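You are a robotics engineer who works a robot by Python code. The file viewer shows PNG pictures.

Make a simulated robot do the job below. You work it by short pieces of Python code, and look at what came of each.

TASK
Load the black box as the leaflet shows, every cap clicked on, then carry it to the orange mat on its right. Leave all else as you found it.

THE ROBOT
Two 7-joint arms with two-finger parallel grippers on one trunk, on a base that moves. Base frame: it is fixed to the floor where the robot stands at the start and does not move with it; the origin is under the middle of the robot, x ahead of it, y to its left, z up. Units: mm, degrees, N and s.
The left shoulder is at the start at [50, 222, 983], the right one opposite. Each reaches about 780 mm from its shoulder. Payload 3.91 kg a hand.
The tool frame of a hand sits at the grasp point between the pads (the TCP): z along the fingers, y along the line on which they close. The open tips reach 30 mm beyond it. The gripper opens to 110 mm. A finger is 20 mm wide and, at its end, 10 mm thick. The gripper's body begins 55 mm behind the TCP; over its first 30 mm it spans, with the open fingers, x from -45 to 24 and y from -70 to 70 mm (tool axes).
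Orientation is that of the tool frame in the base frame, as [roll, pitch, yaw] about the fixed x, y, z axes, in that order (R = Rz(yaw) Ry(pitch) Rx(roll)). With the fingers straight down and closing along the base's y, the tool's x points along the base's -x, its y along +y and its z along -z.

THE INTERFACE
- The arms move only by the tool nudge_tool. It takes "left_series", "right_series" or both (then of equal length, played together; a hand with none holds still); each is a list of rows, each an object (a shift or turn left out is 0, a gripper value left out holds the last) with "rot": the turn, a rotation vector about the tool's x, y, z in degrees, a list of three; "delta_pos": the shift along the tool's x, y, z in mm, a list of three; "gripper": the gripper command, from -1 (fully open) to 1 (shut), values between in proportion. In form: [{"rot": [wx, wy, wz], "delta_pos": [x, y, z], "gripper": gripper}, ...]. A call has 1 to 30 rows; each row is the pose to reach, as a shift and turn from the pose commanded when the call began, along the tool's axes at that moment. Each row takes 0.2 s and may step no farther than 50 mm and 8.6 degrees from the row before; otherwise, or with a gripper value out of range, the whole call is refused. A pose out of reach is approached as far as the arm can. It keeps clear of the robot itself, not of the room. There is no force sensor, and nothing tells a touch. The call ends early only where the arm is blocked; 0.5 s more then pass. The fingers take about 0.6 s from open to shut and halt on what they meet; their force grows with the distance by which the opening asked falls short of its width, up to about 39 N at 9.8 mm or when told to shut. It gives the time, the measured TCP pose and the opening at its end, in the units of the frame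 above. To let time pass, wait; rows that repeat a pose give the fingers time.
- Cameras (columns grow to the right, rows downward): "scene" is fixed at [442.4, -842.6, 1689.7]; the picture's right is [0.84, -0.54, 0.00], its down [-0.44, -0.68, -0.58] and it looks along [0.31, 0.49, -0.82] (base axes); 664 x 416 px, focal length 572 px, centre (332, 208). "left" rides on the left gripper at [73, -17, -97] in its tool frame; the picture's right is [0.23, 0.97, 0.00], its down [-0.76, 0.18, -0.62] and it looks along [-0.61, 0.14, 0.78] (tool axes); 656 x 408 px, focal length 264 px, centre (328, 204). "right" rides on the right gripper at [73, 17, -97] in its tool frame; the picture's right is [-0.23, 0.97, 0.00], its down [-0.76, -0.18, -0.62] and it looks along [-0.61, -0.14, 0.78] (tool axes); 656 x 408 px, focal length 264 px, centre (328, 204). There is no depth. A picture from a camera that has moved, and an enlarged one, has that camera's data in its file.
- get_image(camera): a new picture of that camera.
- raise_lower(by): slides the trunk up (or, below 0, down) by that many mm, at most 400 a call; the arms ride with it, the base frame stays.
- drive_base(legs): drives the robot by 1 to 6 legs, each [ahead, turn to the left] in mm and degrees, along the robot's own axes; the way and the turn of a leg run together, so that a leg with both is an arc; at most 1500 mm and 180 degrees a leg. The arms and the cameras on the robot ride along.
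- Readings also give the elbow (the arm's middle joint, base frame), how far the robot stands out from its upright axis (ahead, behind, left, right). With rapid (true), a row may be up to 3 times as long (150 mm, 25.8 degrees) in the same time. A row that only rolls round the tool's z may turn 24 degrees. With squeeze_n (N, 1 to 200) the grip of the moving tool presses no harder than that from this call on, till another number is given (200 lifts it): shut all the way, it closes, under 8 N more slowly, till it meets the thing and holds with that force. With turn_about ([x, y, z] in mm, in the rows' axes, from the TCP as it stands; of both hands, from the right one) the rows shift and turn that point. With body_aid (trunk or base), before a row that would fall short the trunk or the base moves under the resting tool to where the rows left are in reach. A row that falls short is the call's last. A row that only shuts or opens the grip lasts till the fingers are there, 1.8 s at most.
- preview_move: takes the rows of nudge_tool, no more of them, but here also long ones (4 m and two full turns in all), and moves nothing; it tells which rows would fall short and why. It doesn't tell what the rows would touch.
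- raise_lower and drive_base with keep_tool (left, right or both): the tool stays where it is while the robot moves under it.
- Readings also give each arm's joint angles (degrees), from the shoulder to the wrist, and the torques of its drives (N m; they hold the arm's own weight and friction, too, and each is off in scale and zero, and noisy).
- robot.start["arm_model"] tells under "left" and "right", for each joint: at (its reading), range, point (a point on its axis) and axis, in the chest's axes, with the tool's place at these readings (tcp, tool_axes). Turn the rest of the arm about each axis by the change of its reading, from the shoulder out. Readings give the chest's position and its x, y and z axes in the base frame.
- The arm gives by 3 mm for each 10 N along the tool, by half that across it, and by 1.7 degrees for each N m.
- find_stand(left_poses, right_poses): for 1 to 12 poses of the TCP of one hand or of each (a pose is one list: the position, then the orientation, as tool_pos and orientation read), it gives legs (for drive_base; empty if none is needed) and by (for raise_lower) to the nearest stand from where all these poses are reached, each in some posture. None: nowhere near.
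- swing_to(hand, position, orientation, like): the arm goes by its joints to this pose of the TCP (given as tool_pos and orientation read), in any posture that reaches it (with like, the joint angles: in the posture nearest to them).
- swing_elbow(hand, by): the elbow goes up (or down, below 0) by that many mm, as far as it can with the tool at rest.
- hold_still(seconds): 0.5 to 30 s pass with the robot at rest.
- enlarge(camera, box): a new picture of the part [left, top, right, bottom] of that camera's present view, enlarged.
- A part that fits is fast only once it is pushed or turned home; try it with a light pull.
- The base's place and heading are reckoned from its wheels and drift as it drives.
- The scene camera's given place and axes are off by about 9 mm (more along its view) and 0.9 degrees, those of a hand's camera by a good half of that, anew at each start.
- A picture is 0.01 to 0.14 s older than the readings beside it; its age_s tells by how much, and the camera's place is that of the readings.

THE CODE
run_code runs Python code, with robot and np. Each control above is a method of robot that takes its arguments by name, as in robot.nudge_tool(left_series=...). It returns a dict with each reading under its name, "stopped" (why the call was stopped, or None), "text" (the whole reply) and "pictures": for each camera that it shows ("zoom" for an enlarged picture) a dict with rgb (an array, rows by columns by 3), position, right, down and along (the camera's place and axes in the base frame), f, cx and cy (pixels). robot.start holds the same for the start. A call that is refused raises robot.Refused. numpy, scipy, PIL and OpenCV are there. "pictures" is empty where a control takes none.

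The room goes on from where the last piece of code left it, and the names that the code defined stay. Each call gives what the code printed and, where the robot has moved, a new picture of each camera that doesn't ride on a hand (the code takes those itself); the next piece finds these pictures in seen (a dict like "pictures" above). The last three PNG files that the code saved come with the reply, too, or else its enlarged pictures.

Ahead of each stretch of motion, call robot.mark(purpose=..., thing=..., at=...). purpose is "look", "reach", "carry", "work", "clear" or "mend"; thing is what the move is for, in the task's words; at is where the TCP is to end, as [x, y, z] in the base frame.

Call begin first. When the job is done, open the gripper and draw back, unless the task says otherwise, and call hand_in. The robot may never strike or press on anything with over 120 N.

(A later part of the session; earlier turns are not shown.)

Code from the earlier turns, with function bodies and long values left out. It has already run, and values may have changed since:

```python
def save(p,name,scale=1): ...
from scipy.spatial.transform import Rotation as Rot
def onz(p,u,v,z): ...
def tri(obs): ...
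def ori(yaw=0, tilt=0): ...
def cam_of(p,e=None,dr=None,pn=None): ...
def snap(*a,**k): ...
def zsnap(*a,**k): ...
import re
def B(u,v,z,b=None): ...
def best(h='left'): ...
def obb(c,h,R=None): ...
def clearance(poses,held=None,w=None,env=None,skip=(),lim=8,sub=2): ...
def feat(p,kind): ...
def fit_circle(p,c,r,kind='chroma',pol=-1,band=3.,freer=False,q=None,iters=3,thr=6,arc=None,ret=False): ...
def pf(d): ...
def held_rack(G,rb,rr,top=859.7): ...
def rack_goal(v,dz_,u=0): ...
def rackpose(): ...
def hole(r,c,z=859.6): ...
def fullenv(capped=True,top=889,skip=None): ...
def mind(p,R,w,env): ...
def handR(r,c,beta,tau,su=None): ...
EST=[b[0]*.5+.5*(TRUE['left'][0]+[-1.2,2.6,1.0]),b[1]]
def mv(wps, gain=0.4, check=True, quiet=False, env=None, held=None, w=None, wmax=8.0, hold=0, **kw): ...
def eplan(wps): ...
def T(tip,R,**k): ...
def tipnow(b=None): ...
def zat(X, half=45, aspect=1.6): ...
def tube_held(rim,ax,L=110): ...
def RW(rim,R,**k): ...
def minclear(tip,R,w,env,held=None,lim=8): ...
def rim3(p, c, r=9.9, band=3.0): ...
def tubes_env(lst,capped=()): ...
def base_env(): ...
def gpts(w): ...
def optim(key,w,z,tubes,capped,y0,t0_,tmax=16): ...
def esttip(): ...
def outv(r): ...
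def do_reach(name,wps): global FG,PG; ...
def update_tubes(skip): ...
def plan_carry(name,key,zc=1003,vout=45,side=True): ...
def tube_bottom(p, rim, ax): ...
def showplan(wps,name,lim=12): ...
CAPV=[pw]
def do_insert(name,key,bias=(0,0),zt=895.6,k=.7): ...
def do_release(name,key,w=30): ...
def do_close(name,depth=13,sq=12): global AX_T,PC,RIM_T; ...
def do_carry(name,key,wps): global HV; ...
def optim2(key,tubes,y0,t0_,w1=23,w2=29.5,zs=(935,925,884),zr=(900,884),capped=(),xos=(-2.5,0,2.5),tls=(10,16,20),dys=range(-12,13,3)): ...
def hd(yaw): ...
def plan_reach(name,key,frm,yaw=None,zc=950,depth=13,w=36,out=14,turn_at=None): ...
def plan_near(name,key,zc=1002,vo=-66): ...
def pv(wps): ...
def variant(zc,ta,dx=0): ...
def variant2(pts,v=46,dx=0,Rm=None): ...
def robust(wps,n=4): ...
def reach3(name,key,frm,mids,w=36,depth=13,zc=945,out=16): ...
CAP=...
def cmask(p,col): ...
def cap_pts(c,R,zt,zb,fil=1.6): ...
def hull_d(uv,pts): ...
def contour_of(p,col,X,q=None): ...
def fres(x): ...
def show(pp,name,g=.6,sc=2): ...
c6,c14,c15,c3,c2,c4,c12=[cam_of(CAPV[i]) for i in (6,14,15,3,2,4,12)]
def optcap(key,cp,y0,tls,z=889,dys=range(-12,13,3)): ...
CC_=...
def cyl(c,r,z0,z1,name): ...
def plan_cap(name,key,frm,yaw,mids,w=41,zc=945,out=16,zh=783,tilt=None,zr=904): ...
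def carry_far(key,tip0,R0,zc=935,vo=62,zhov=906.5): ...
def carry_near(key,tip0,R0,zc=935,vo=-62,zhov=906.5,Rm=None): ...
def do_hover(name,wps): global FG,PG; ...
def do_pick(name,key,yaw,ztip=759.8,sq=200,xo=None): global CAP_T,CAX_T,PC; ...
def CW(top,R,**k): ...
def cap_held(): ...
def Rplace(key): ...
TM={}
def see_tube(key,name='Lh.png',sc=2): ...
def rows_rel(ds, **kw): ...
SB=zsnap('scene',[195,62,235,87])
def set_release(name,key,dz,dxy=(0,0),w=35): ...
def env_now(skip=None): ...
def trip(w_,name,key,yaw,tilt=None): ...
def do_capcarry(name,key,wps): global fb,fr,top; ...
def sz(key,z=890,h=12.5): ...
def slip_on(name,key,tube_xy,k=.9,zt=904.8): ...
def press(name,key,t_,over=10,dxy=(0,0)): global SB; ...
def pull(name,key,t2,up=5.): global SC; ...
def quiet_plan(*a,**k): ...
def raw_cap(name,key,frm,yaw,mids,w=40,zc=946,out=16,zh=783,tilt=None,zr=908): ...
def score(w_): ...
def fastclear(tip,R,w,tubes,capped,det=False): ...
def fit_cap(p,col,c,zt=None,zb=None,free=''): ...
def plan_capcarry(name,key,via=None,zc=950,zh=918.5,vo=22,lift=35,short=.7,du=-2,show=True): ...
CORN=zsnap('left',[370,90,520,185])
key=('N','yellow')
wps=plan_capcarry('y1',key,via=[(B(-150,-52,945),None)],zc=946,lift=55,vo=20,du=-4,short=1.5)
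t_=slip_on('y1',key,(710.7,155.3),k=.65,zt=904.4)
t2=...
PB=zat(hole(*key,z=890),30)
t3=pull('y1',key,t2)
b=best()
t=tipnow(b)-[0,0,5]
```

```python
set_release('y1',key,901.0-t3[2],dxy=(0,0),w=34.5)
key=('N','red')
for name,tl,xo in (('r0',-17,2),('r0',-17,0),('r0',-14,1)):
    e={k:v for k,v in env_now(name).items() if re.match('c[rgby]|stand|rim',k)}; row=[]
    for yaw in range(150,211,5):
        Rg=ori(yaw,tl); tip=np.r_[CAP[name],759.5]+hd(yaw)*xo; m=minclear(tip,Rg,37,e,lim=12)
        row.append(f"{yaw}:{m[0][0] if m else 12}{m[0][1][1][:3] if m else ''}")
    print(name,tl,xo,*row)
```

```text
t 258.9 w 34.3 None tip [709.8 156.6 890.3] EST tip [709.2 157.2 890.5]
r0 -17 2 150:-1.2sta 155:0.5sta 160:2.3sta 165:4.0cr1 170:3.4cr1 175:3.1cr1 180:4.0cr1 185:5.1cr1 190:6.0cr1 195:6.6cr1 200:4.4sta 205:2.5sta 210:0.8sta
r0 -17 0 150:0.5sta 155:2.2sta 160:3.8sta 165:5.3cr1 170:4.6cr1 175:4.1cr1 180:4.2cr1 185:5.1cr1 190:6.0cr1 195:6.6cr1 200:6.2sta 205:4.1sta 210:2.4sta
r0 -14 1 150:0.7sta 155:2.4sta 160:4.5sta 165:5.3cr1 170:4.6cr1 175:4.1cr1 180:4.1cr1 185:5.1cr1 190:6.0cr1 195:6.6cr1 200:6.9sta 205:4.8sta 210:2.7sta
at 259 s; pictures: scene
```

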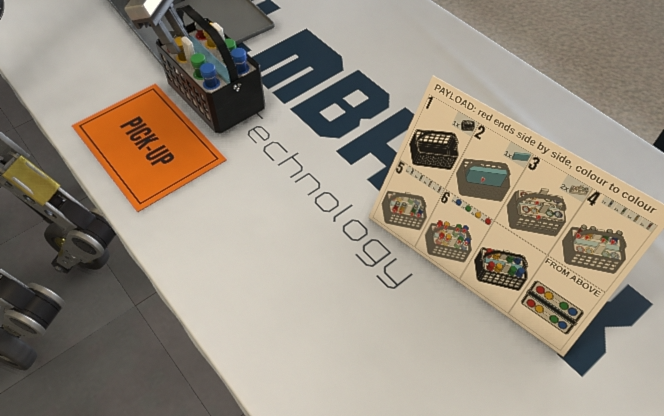

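```python
CC_[key]=(143,-17,1.2)
wps=raw_cap('r0',key,('N','yellow'),166,[(B(-130,-52,950),ori(138,-17))],zc=946,out=18,w=37); rb=robust(wps); print(rb); trip(wps,'r0',key,166)
wz=clearance(eplan(wps),env=env_now(),lim=9,skip=[('tip','(tube|cap)Nyellow')],sub=3)
if all(x=='ok' for x in rb[0]) and all(v[0]>3 for v in wz.values()):
    do_hover('r0',wps)
    pw=snap('left'); CAPV.append(pw); CORN2=zat(np.r_[CAP['r1'],765],36); show(CORN2,'Lw.png')
    _=zsnap('scene',[125,0,285,100],'Sg.png',scale=1)
```

```text
(['ok', 'ok', 'ok', 'ok'], 'min j2', 121, 'max j6', 74, 'end', array([ 71., 122., -94.,  67., -67.,  59., -19.]))
166 32 max err 0.0
    [ 20 123 124  70] [ 46 128 127  74] [ 55 134 122  70] [ 59 136 112  66] [ 62 134  97  64] [ 65 128  77  64] [ 70 123  67  61] [ 73 121  66  57] [ 67 127  79  60] [ 62 134  99  60] [ 58 137 114  62] [ 55 136 125  67] [ 47 130 131  72] [ 22 119 127  75] [ 18 116 124  72]
    elbow z 1169 1145 1136 1125 1109 1085 1062 1052 1079 1107 1127 1140 1149 1150 1142
16 rows; near: [((4.8, 0), ('fin-', 'handle2')), ((6.7, 0), ('tip+', 'rackNtab')), ((8.2, 0), ('tip-', 'tubeNred_120')), ((8.2, 0), ('tip-', 'tubeNred_150'))]
t 262.6 at [861.4 621.6 808.6] err [ 1.5 -2.  -3.1] [-0.1  0.   0.2] w 36.4 q [ 67 122 -94  67 -63  57 -19] elbow z 1066.1
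tip [869.9 619.4 779.9] cap {'c': array([870.27223174, 622.03259376, 769.7       ]), 'r': 14.85, 'n': '93/93'} was [869.6 621.1]
{'c': array([870.26745291, 622.04123807, 769.7       ]), 'r': 14.92, 'n': '93/93'}
at 263 s; pictures: scene, Lg.png, Lw.png, Sg.png
```

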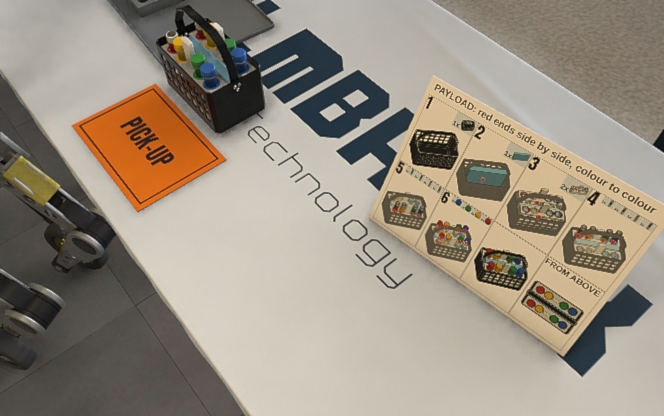

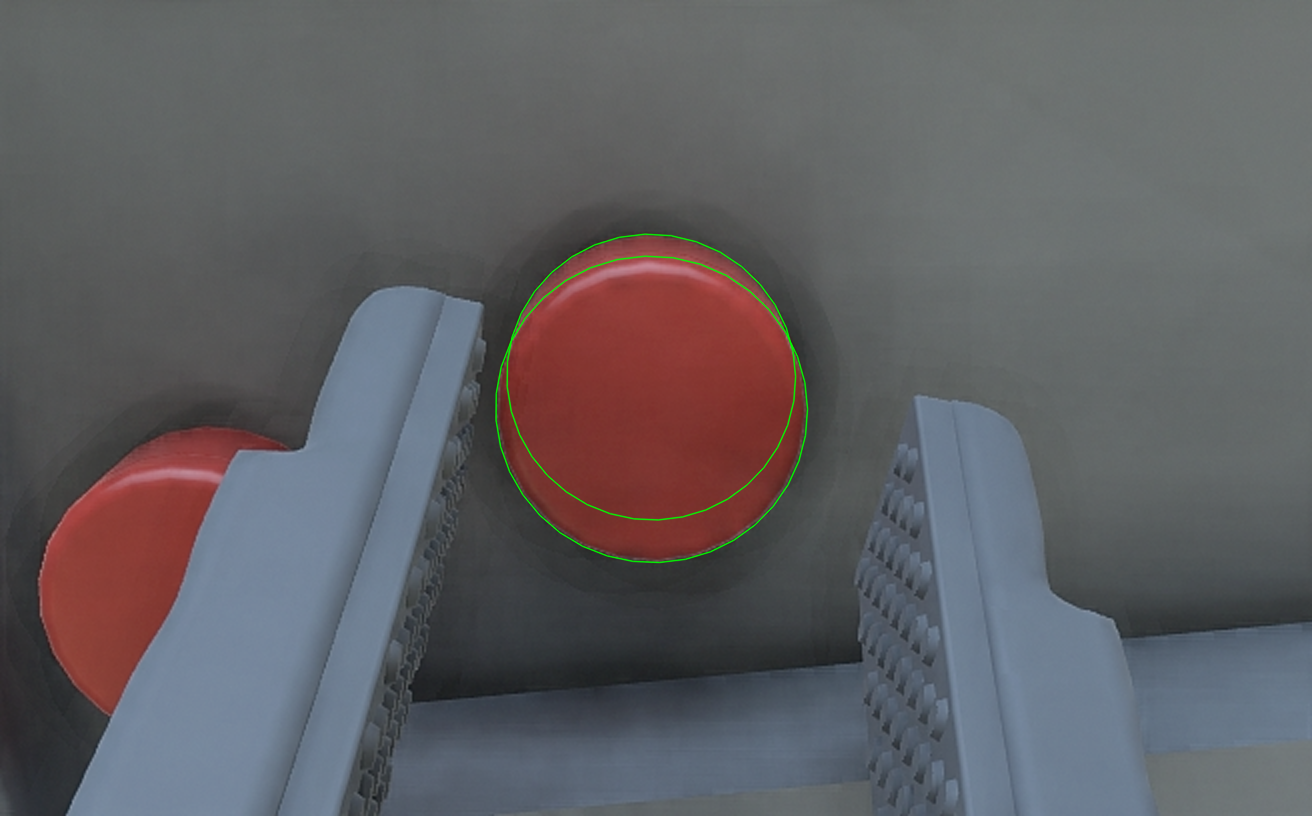

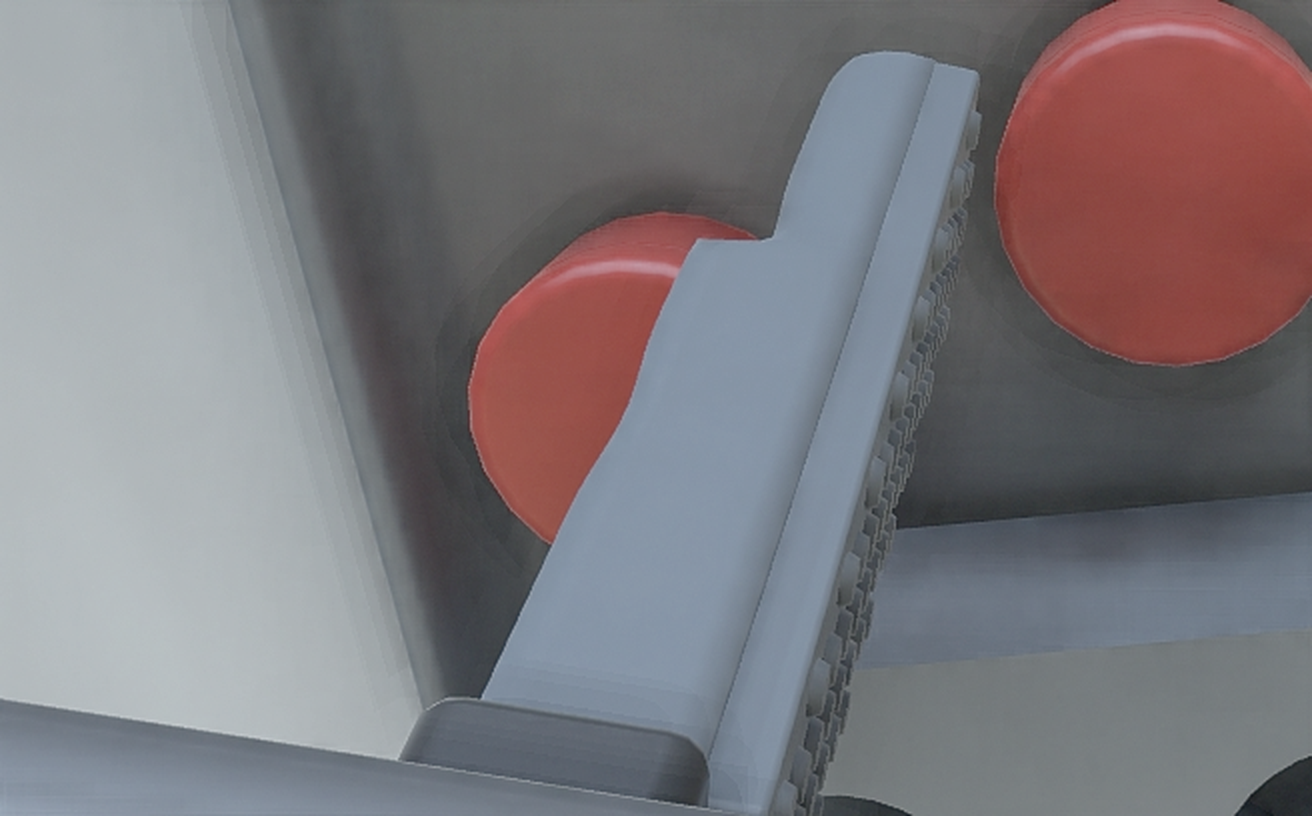

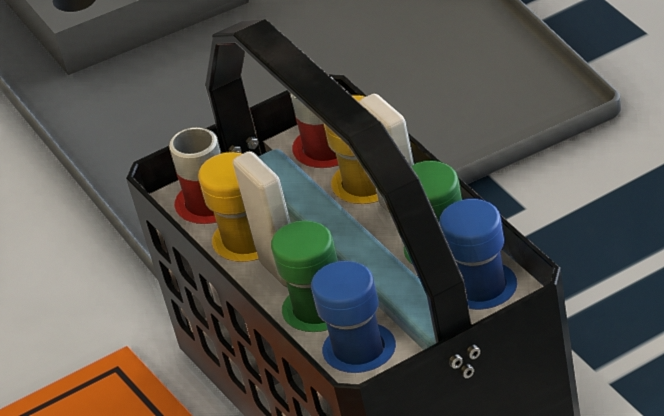

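```python
do_pick('r0',key,166,ztip=760.2)
CORN3=zat(np.r_[CAP['r1'],765],36)
TM[key]=np.array([706.5,193.0,859.6])
wps=plan_capcarry('r0',key,via=[(B(-175,-40,935),None)],zc=944,lift=55,vo=18,du=-14,short=1.2)
```

```text
down: tip [868.2 622.4 761.9] cap {'c': array([869.85097758, 621.20110043, 769.7       ]), 'r': 14.85, 'n': '79/87'} in tool [ 4.06  0.79 23.14]
t 264.1 w 28.7 None shift [ 0.   0.  -1.4] tip [867.9 622.2 760. ] cap {'c': array([870.08192385, 621.64820537, 769.7       ]), 'r': 14.85, 'n': '77/84'} CAP_T [ 5.01 -0.01 21.42] EST-meas [ 0.3  1.  -0.2]
17 rows; near: [((5.8, 15), ('tip-', 'handle1')), ((8.9, 0), ('tip-', 'cr1_120'))]
   own: end q [ 15. 125. -12. 125. -71.  63.  45.] max err 0.0 min elbow z 1063.0 max j6 67
(['ok', 'ok', 'ok', 'ok'], 'min j2', 122, 'max j6', 67, 'end', array([ 15., 125., -12., 125., -71.,  63.,  45.]))
[-485  175  784] [-485  175  808] [-470  164  830] [-435  140  842] [-400  116  855] [-364   92  867] [-329   67  880] [-294   43  892] [-259   18  905] [-224   -6  918] [-188  -29  929] [-150  -43  937] [-110  -51  942] [-85 -48 940] [-76 -37 931] [-76 -36 923] [-76 -36 918]
at 264 s; pictures: scene, Lg.png
```

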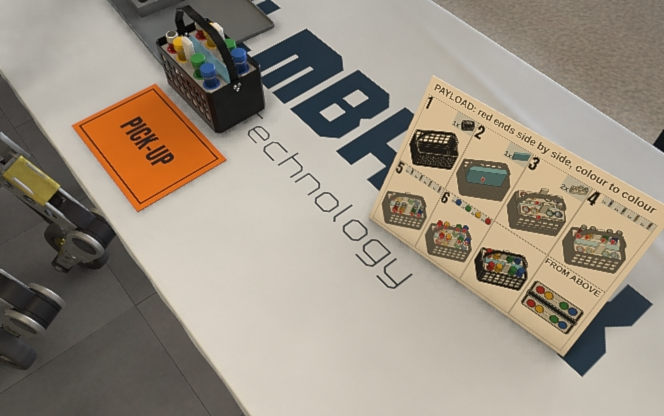

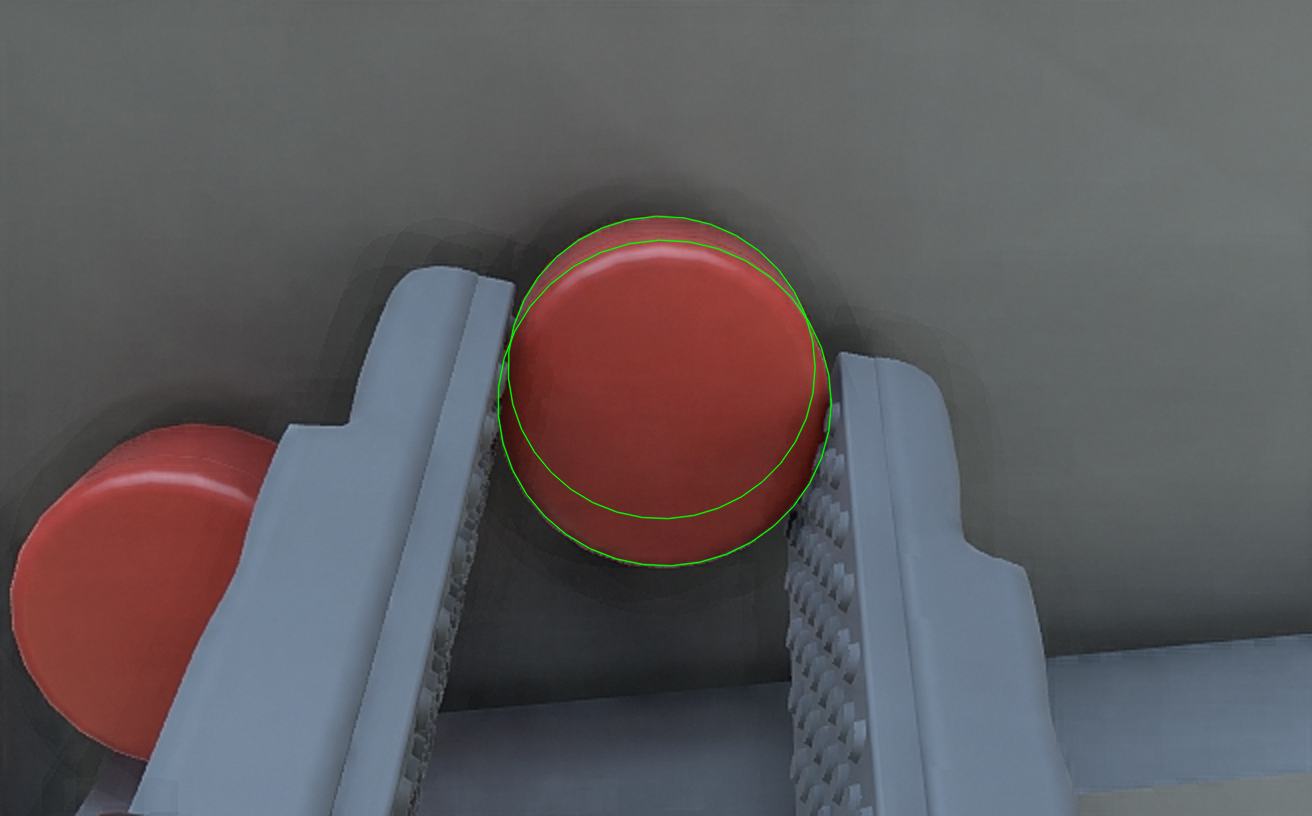

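```python
for w_ in wps[-2:]: w_['p']+=[0,1.0,2.5]
wps[-2]['p']+=outv('N')*1.5
do_capcarry('r0',key,wps)
save(sz(key,900,16),'Sg.png',1)
```

```text
t 267.9 at [693.6 201.1 937.1] err [-2.9  0.6 -2.9] [-0.1 -0.1  0. ] w 28.7 q [ 19 117 -10 126 -76  72  48] elbow z 1141.2
cap top [702.5 194.4 918.1] ring (array([706.8, 193.3, 859.6]), 53) band (array([706.9, 193.3, 881.5]), 52) EST top [704.5 194.  920.1]
at 268 s; pictures: scene, Lh.png, Sg.png
```

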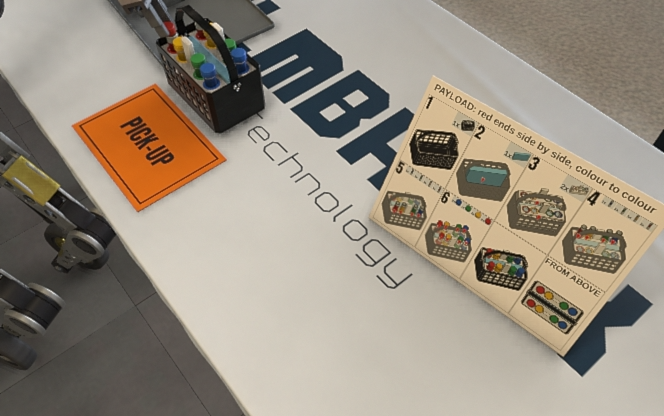

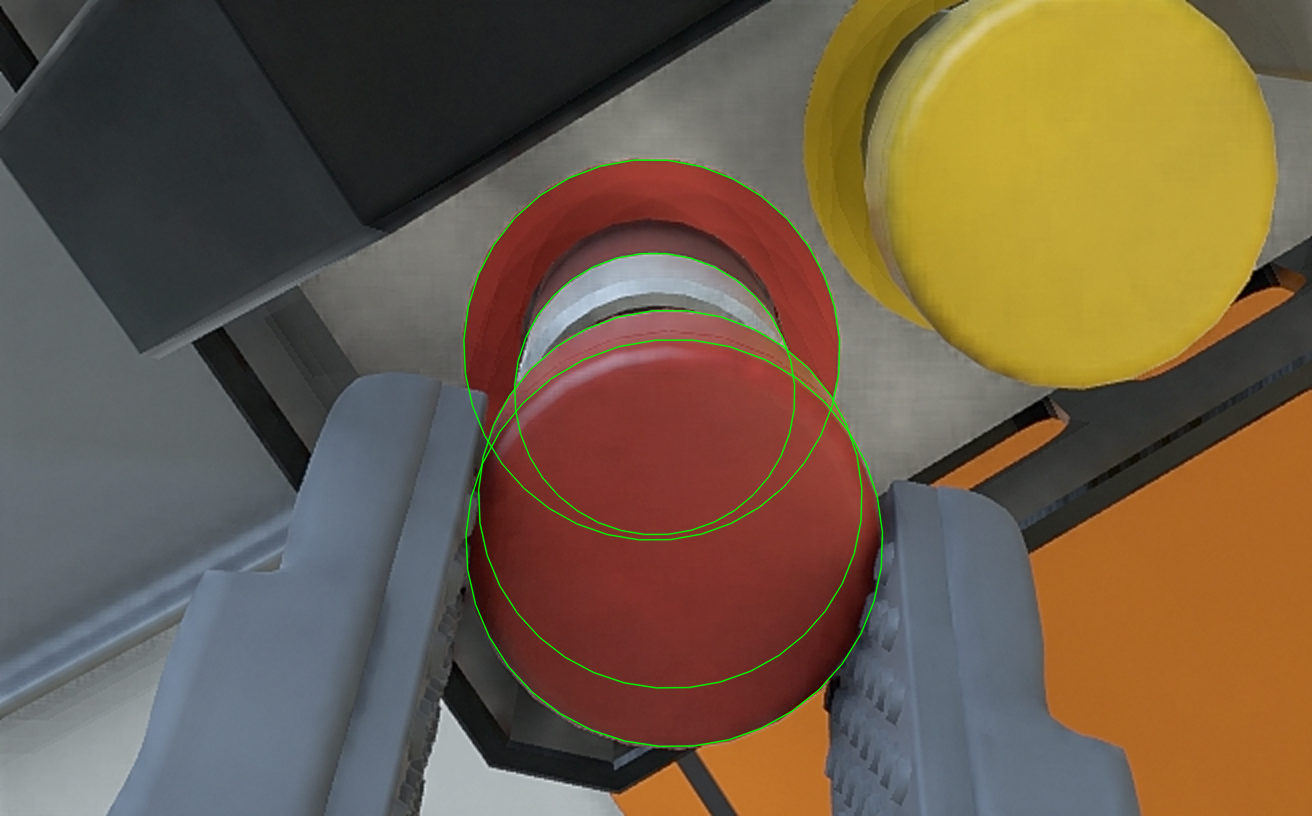

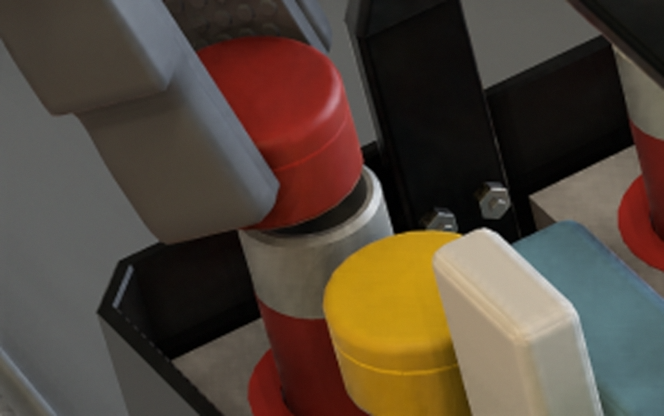

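```python
robot.mark(purpose='carry',thing='red cap',at=list(EST[0]+[4.2,-1.1,-16]))
r=rows_rel([[4.2,-1.1,-2.5]])
top,fr,fb=see_tube(key,sc=1)
```

```text
t 268.6 top [707.3 194.7 917.5] EST top [708.7 192.9 917.6] w 28.7 tq [3.77, 8.7, 5.06, -2.16, -0.35, -0.37, 0.05] rot [-0.1 -0.1 -0. ]
cap top [707.3 194.7 917.5] ring (array([706.9, 194.1, 859.6]), 50) band (array([709.8, 193.3, 881.5]), 57) EST top [708.7 192.9 917.6]
at 269 s; pictures: scene, Lh.png
```

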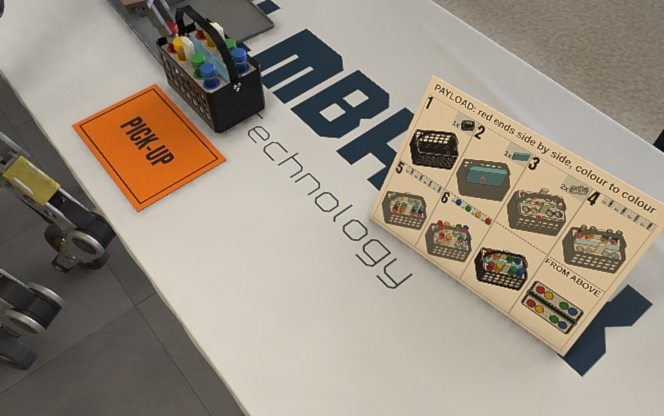

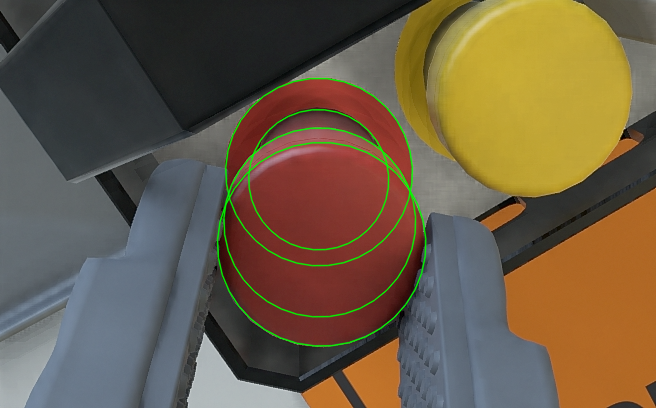

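```python
t_=slip_on('r0',key,(706.6,193.9),k=1,zt=904.4)
if t_[2]<906.8:
    t2=press('r0',key,t_)
    save(SB,'Sg.png',1)
else: save(sz(key),'Sg.png',1)
PB=zat(hole(*key,z=890),30); save(PB,'Li.png',1)
```

```text
t 269.6 top [706.9 192.1 905.6] EST top [708.  192.2 904.6] w 28.7 tq [4.52, 7.77, 4.89, -1.82, -0.3, -0.29, 0.03] rot [-0.1  0.   0. ]
corr [-0.7 -0.8] sank 11.9 of 13.1
t 270.6 top [708.8 191.6 901.7] EST top [708.  192.2 890.6] w 28.7 tq [-0.4, 5.91, 0.37, 0.38, 0.39, -0.11, 0.11] rot [-0.4 -0.7  0.1]
at 271 s; pictures: scene, Sg.png, Li.png
```

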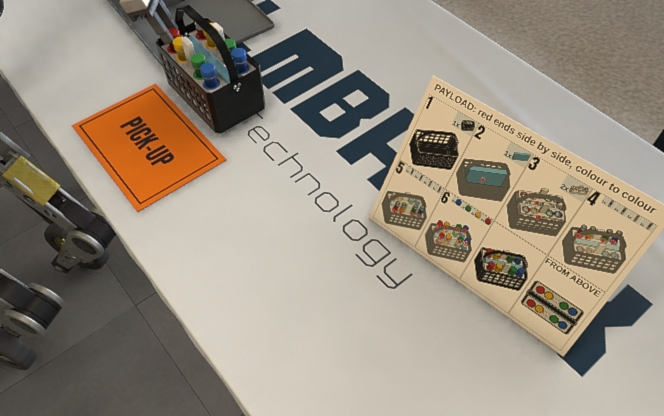

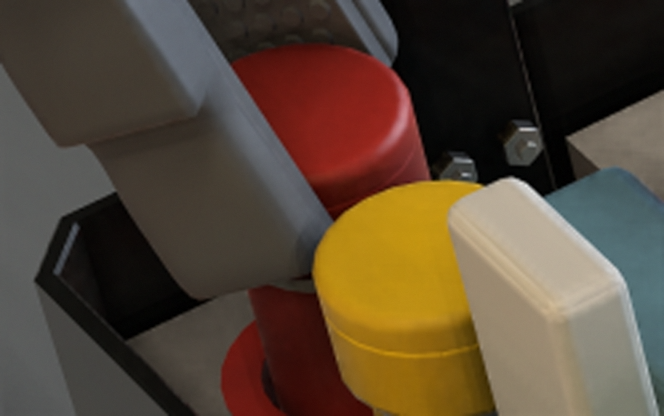

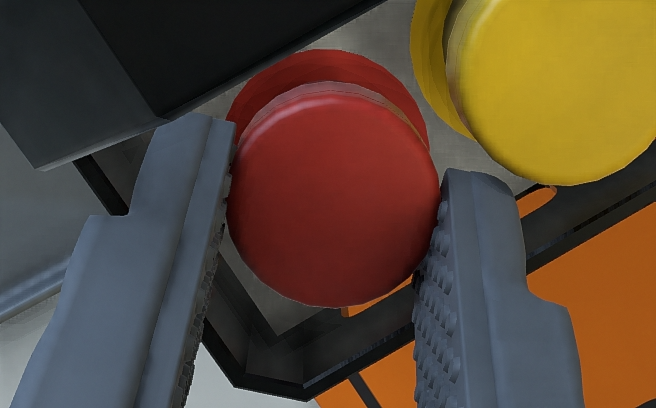

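```python
t3=pull('r0',key,t2)
b=best(); t=tipnow(b)-[0,0,5]; print(t,fastclear(t,b[1],34.5,[('N','yellow')],[('N','yellow')],True))
```

```text
t 271.5 top [708.9 190.9 909.4] EST top [708.  192.2 906.6] w 28.7 tq [3.96, 8.82, 5.02, -2.18, -0.3, -0.21, 0.11] rot [-0.1 -0.1 -0.1]
[707.12051756 192.26110801 894.76945896] [(('N', 'yellow'), 0.9), ('handle1', 3.4), ('handle0', 8.6), ('side-1', 17.6)]
at 271 s; pictures: scene, Sg.png
```

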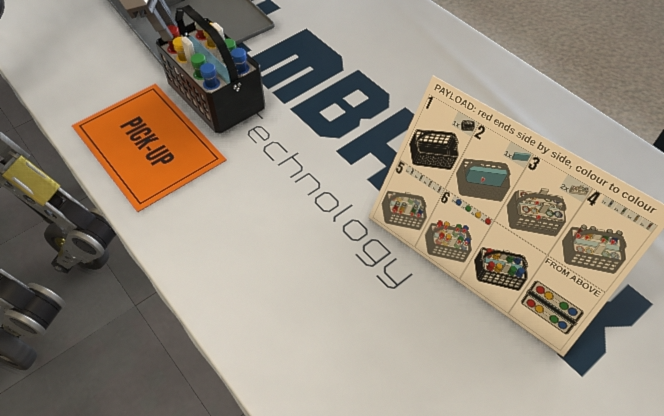

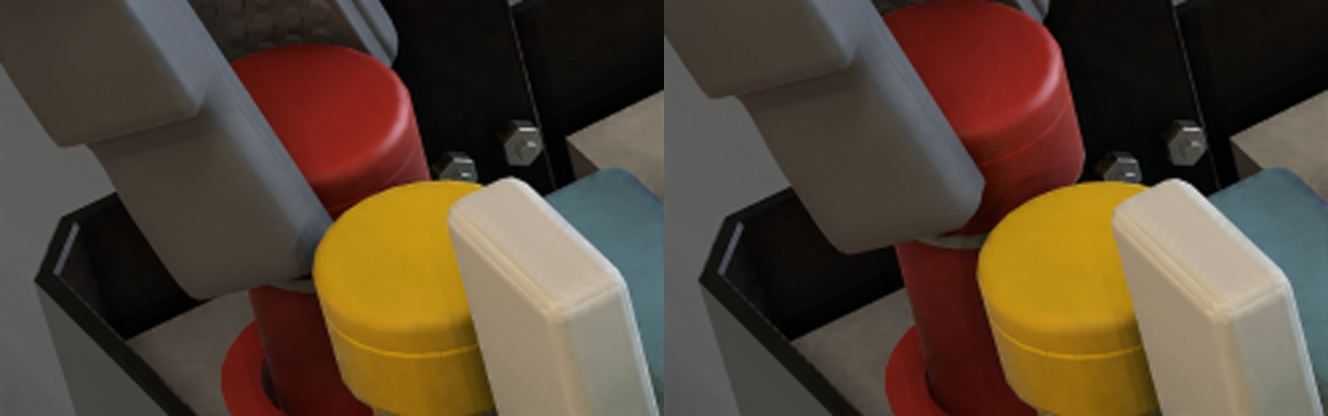

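```python
set_release('r0',key,901.6-t3[2]+.8,dxy=(-1.6,1.7),w=34)
save(sz(key,900,16),'Sg.png',1)
show(CORN,'La.png',g=.5); show(CORN3,'Lb.png',g=.5)
for pp in (CORN,CORN2,CORN3,CAPV[15],CAPV[12],CAPV[7]): print(fit_cap(pp,'r',CAP['r1']))
```

```text
t 272.1 w 34.1 None tip [705.  195.5 892.6] EST tip [704.5 195.2 889.9]
{'c': array([851.64399318, 667.07259031, 769.7       ]), 'r': 14.85, 'n': '82/82'}
{'c': array([852.33984436, 668.60470259, 769.7       ]), 'r': 14.85, 'n': '56/91'}
{'c': array([851.89102632, 667.47337233, 769.7       ]), 'r': 14.85, 'n': '62/94'}
{'c': array([851.79038011, 667.76886443, 769.7       ]), 'r': 14.85, 'n': '71/92'}
{'c': array([851.39388377, 667.9127381 , 769.7       ]), 'r': 14.85, 'n': '74/81'}
{'c': array([851.78281485, 667.6754174 , 769.7       ]), 'r': 14.85, 'n': '80/98'}
at 272 s; pictures: scene, Sg.png, La.png, Lb.png
```

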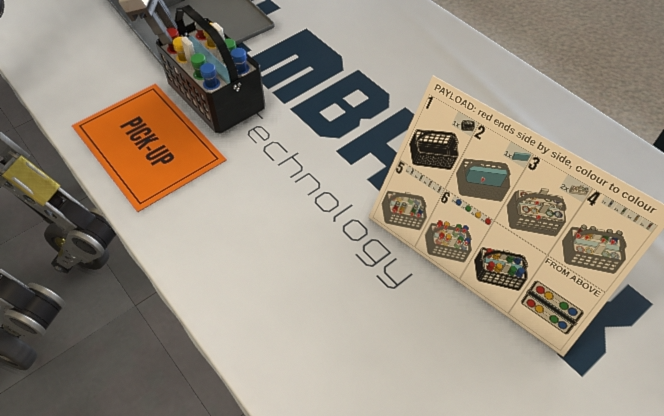

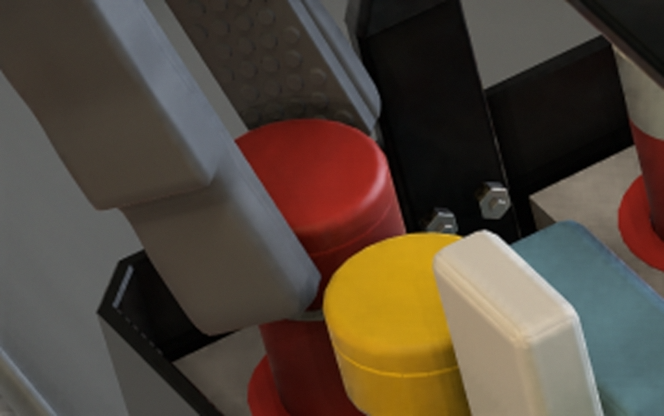

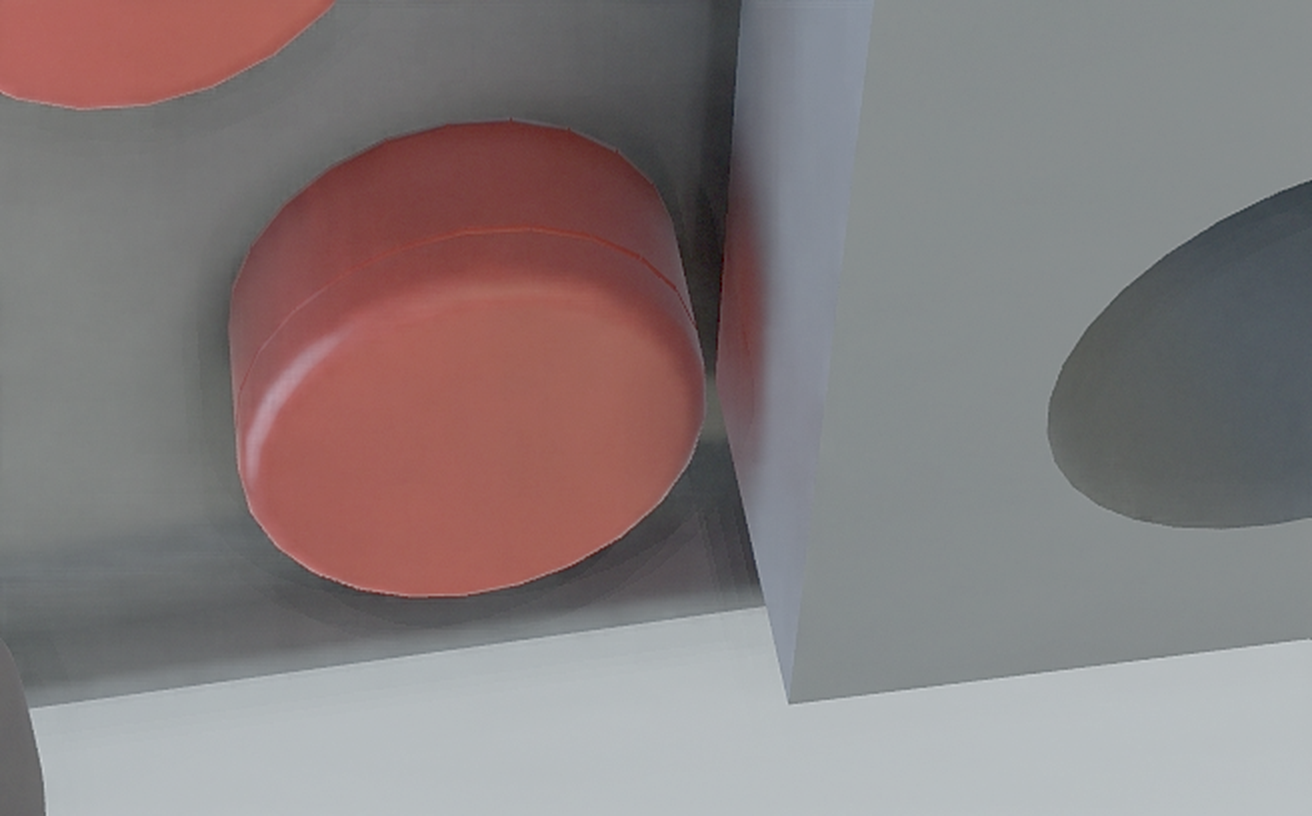

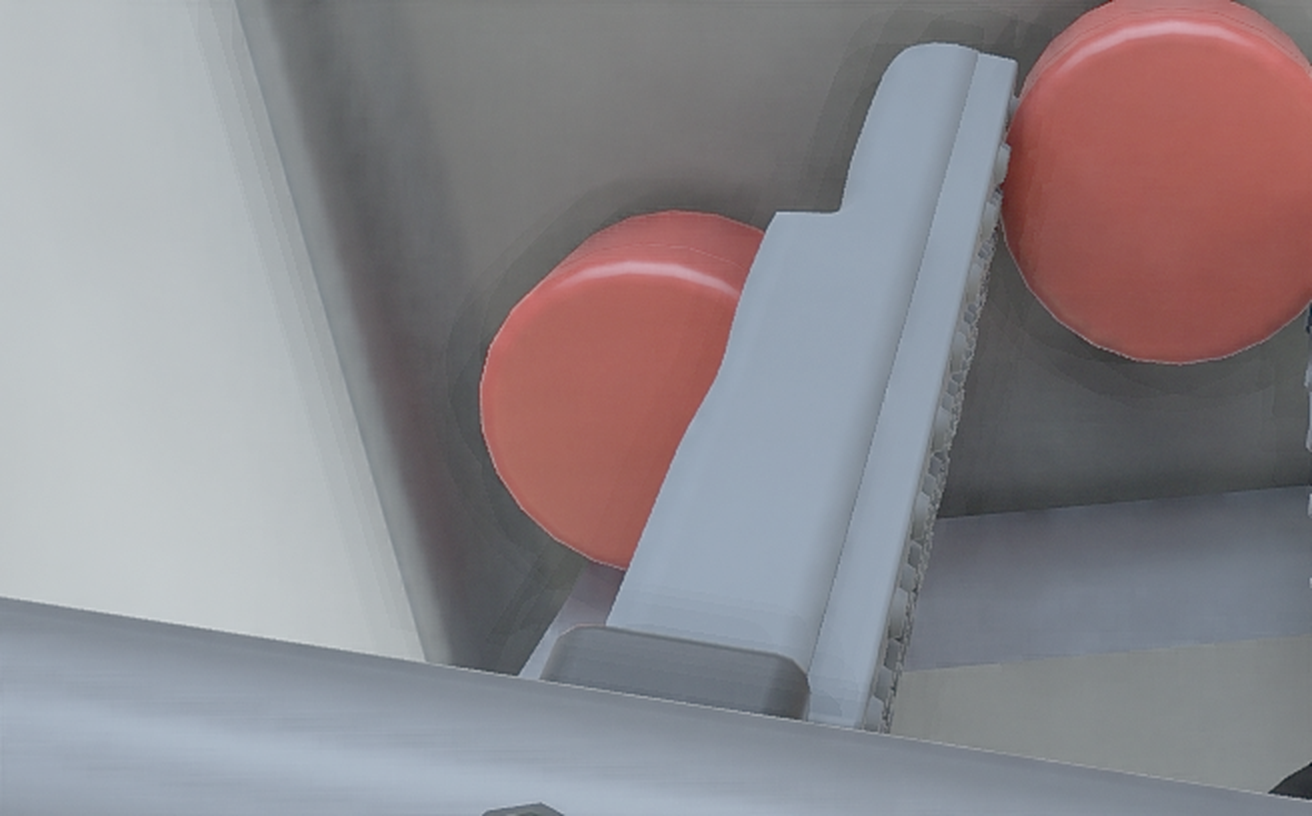

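```python
ca,cb=cam_of(CORN),cam_of(CORN3)
print('stand top corner',tri([(ca,789/2,703/2),(c15,468/2,733/2),(c14,453/2,302/2)]),'bottom',onz(ca,717/2,372/2,754.3).round(1))
print('stand edge top',onz(ca,874/2,0,783.5).round(1),onz(cb,1311/2,638/2,783.5).round(1),onz(cb,905/2,672/2,783.5).round(1),'bottom',onz(cb,1311/2,486/2,754.3).round(1),onz(cb,940/2,519/2,754.3).round(1))
def yat(cam,a,b_,z,x=852):
    A=onz(cam,a[0]/2,a[1]/2,z); B_=onz(cam,b_[0]/2,b_[1]/2,z); return round(float(A[1]+(B_[1]-A[1])*(x-A[0])/(B_[0]-A[0])),1)
for z in (758,760,762,763,764,766):
    print(z,yat(ca,(30,708),(765,605),z),yat(cb,(236,0),(424,660),z),yat(c15,(0,62),(495,815),z))
print('floor edge',yat(ca,(0,548),(720,440),754.3),yat(cb,(400,40),(500,520),754.3),yat(cb,(345,40),(470,560),754.3))
```

```text
stand top corner (array([833.2, 679. , 783.7]), [0.3, 0.7, 0.8]) bottom [833.  677.7 754.3]
stand edge top [835.5 625.5 783.5] [835.9 612.1 783.5] [834.6 645.9 783.5] bottom [836.6 609.4 754.3] [834.9 645.9 754.3]
758 701.2 697.6 695.7
760 698.7 696.6 694.9
762 696.3 695.6 694.1
763 695.0 695.1 693.7
764 693.8 694.6 693.2
766 691.3 693.6 692.4
floor edge 685.4 688.0 692.0
at 272 s; pictures: none, as the robot has not moved
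```

```python
CAP['r1']=np.array([851.7,667.8]); key=('F','red')
def env_corner(skip=None):
    e={k:v for k,v in env_now(skip).items() if k!='rimN'}
    e['rimN']=obb([852,692.5,758.5],[150,2.5,5.5],Rot.from_euler('z',3.7,degrees=True)); return e
Rp=ori(200,-11); dP=hd(290)
tip_push=np.r_[CAP['r1'],766.8]+hd(200)*-4.5+dP*1.1
ec={k:v for k,v in env_corner().items() if re.match('c[rgby]|stand|rim',k)}
print('at push start',minclear(tip_push,Rp,37,ec,lim=12))
ec2={k:v for k,v in env_corner('r1').items() if re.match('stand|rim',k)}
for s_ in (0,10,20,42): print(s_,minclear(tip_push+dP*s_,Rp,37,ec2,lim=14))
cend=np.r_[CAP['r1'],0]+dP*(42-2.5)
for yaw in (170,180,190): print('grasp',yaw,minclear(cend+[0,0,759.8]+hd(yaw)*2,ori(yaw,-17),37,ec2,lim=14))
t=esttip(); R0=EST[1]; o=outv('N')
wps=[T(np.r_[t[:2],908]+o*1.2,R0,v=25,r=6),T(np.r_[t[:2],940]+o*16,R0,v=32,r=12),T(B(-150,-50,940),ori(150,-16),v=46,r=40),
     T(tip_push+[-3,-12,65],Rp,w=37,v=46,r=30),T(tip_push+[0,0,36],Rp,v=28,r=10),T(tip_push+[0,0,17],Rp,v=16)]
print(robust(wps)); wz=clearance(eplan(wps),env=env_corner(),lim=9,skip=[('tip','(tube|cap)Nred')],sub=3)
```

```text
at push start [(0.9, ('tip-', 'rimN')), (2.5, ('tip-', 'cr1_120')), (2.5, ('tip-', 'cr1_90'))]
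0 [(0.9, ('tip-', 'rimN')), (4.8, ('tip-', 'stand')), (8.4, ('fin-', 'stand'))]
10 [(4.8, ('tip-', 'rimN')), (4.8, ('tip-', 'stand')), (8.3, ('fin-', 'stand'))]
20 [(7.1, ('tip-', 'stand')), (8.8, ('fin-', 'stand')), (12.1, ('tip-', 'rimN'))]
42 [(13.1, ('fin-', 'stand')), (13.5, ('tip-', 'stand'))]
grasp 170 [(2.9, ('fin+', 'stand')), (4.2, ('tip+', 'stand')), (13.8, ('fin-', 'stand'))]
grasp 180 [(7.7, ('fin+', 'stand')), (8.6, ('tip+', 'stand')), (10.3, ('fin-', 'stand'))]
grasp 190 [(5.5, ('fin-', 'stand')), (6.7, ('tip-', 'stand')), (11.7, ('fin+', 'stand'))]
(['ok', 'ok', 'ok', 'ok'], 'min j2', 116, 'max j6', 78, 'end', array([ 66., 120., -93.,  59., -70.,  65.,  13.]))
16 rows; near: [((4.5, 0), ('tip-', 'handle1')), ((7.9, 15), ('tip-', 'stand')), ((8.3, 0), ('tip+', 'capNyellow_120')), ((8.3, 0), ('tip+', 'capNyellow_150'))]
at 272 s; pictures: scene
```

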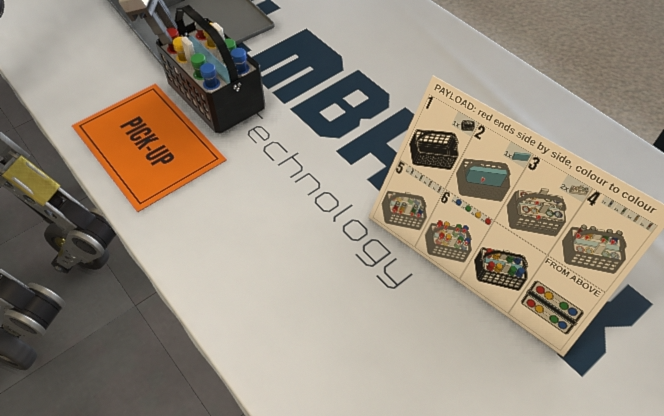

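```python
do_hover('r1',wps)
_=zsnap('scene',[125,0,285,100],'Sg.png',scale=1)
```

```text
t 276.1 at [853.  666.4 816. ] err [2.1 0.  2.8] [ 0.2  0.2 -0.1] w 36.6 q [ 62 119 -93  59 -66  64  12] elbow z 1071.0
tip [858.3 668.4 786.6] cap {'c': array([851.22653716, 668.44474288, 769.7       ]), 'r': 14.85, 'n': '72/84'} was [851.7 667.8]
{'c': array([851.24198323, 668.48137044, 769.7       ]), 'r': 15.0, 'n': '76/84'}
at 276 s; pictures: scene, Lg.png, Sg.png
```

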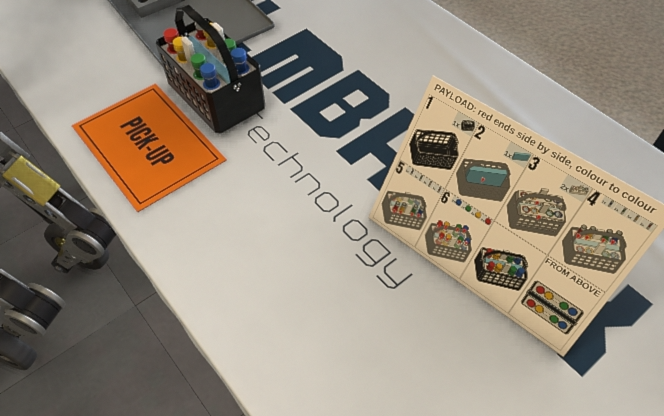

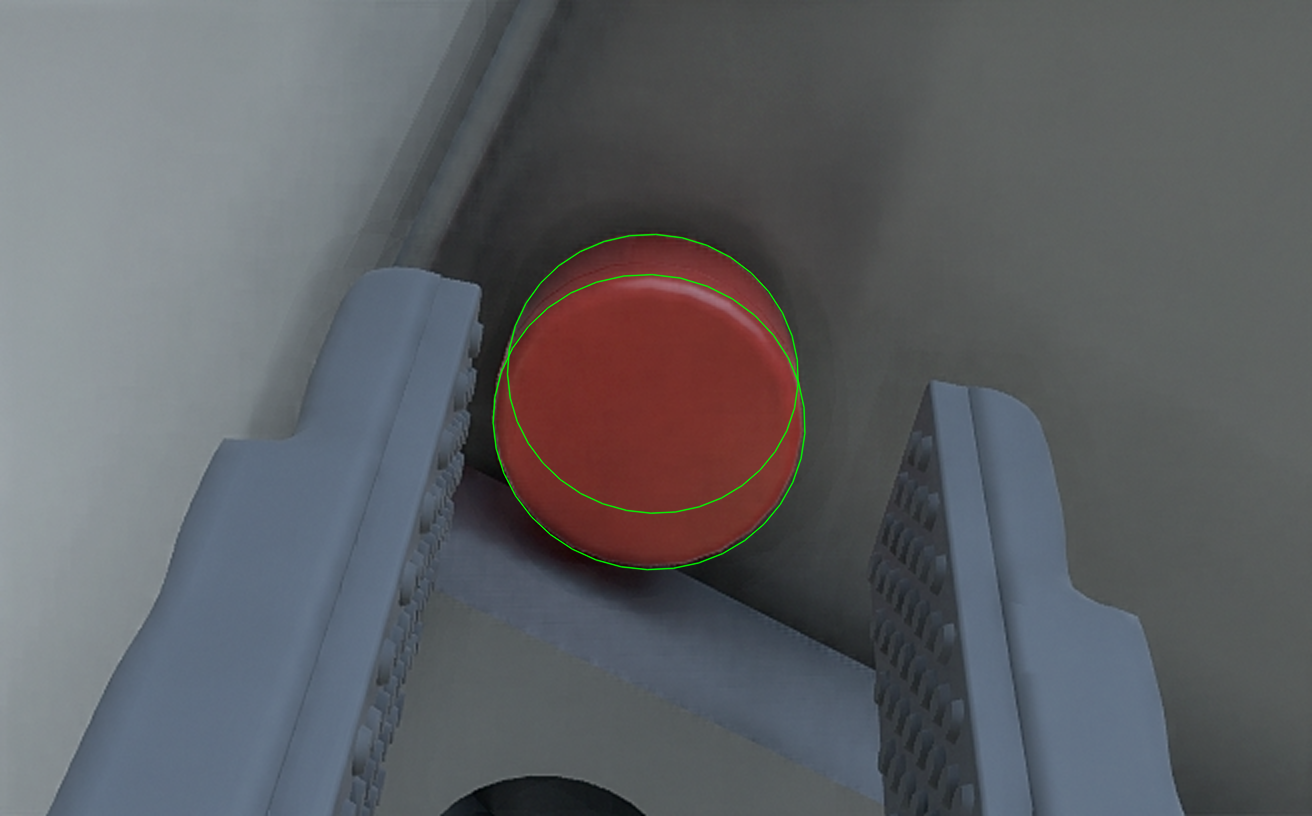

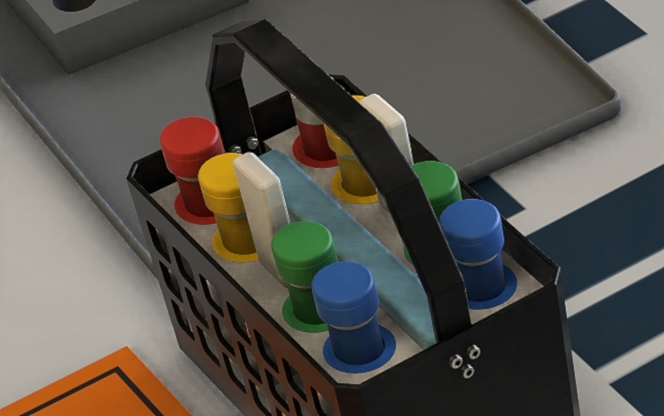

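```python
CAP_T=np.array([0,0,30.])   # report the fingertip for now
robot.mark(purpose='reach',thing='red cap',at=list(EST[0]+[-2.2,.9,-18]))
r=rows_rel([[-2.2,.9,-10],[-2.2,.9,-17.8]])
p=zat(np.r_[CAP['r1'],766],34); f=fit_cap(p,'r',CAP['r1']); print(f,fit_cap(p,'r',CAP['r1'],free='z'),'in tool',p['TR'].inv().apply(f['c']-p['Tp']).round(2)); show(p,'Lg.png',g=.7)
```

```text
t 276.8 top [855.1 669.5 767.3] EST top [854.7 669.2 766.8] w 36.6 tq [-3.56, 6.84, 4.46, -2.38, -0.16, -0.25, 0.04] rot [ 0.   0.1 -0.1]
{'c': array([851.39004657, 668.59659744, 769.7       ]), 'r': 14.85, 'n': '65/82'} {'c': array([851.64234427, 668.73440377, 770.47084254]), 'r': 14.85, 'n': '65/82'} in tool [-3.29 -0.41 26.96]
at 277 s; pictures: scene, Lg.png
```

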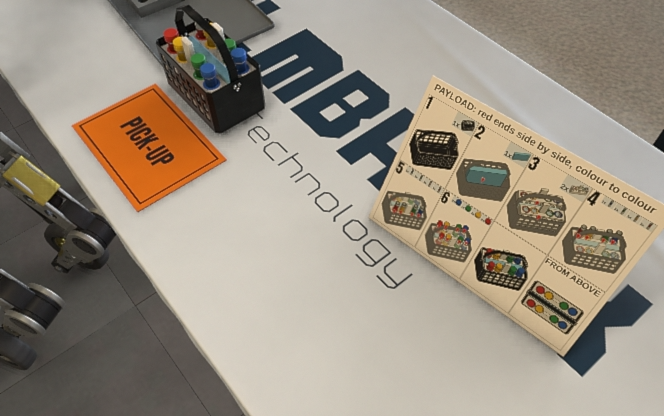

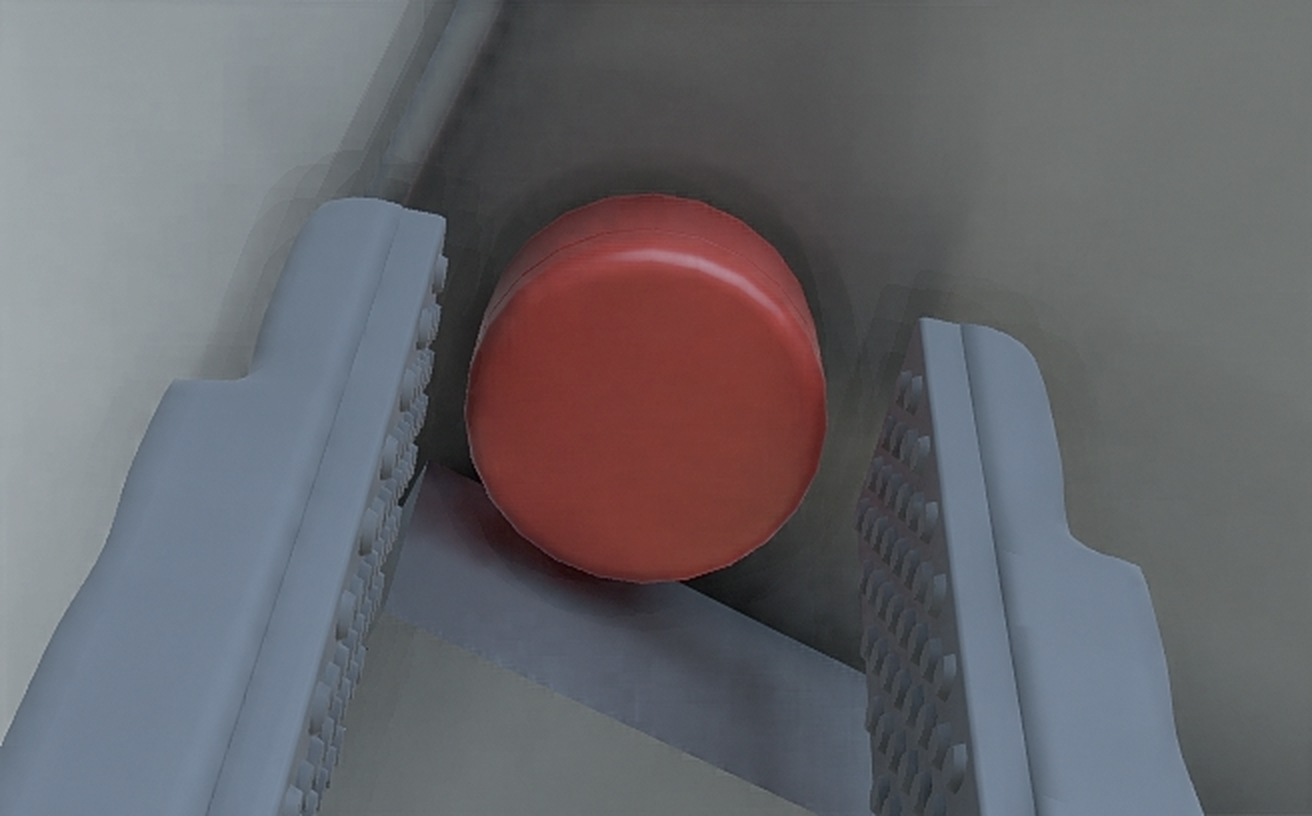

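```python
robot.mark(purpose='work',thing='red cap',at=list(EST[0]+dP*43+[0,0,-2]))
r=rows_rel([dP*4+[0,0,-.3],dP*13+[0,0,-1.3],dP*25+[0,0,-2],dP*36+[0,0,-2],dP*43+[0,0,-2]])
cguess=CAP['r1']+dP[:2]*40
p=zat(np.r_[cguess,766],36); f=fit_cap(p,'r',cguess); print(f,fit_cap(p,'r',cguess,free='z'),'in tool',p['TR'].inv().apply(f['c']-p['Tp']).round(2)); show(p,'Lg.png',g=.7)
```

```text
t 278.2 top [870.3 630.7 765.1] EST top [869.4 628.8 764.8] w 36.6 tq [-3.01, 6.97, 5.0, -1.75, -0.18, -0.19, 0.11] rot [ 0.1  0.  -0.1]
{'c': array([865.61913856, 632.56220013, 769.7       ]), 'r': 14.85, 'n': '82/87'} {'c': array([865.8027972 , 632.66550844, 770.2902791 ]), 'r': 14.85, 'n': '82/87'} in tool [-2.84 -3.35 24.79]
at 278 s; pictures: scene, Lg.png
```

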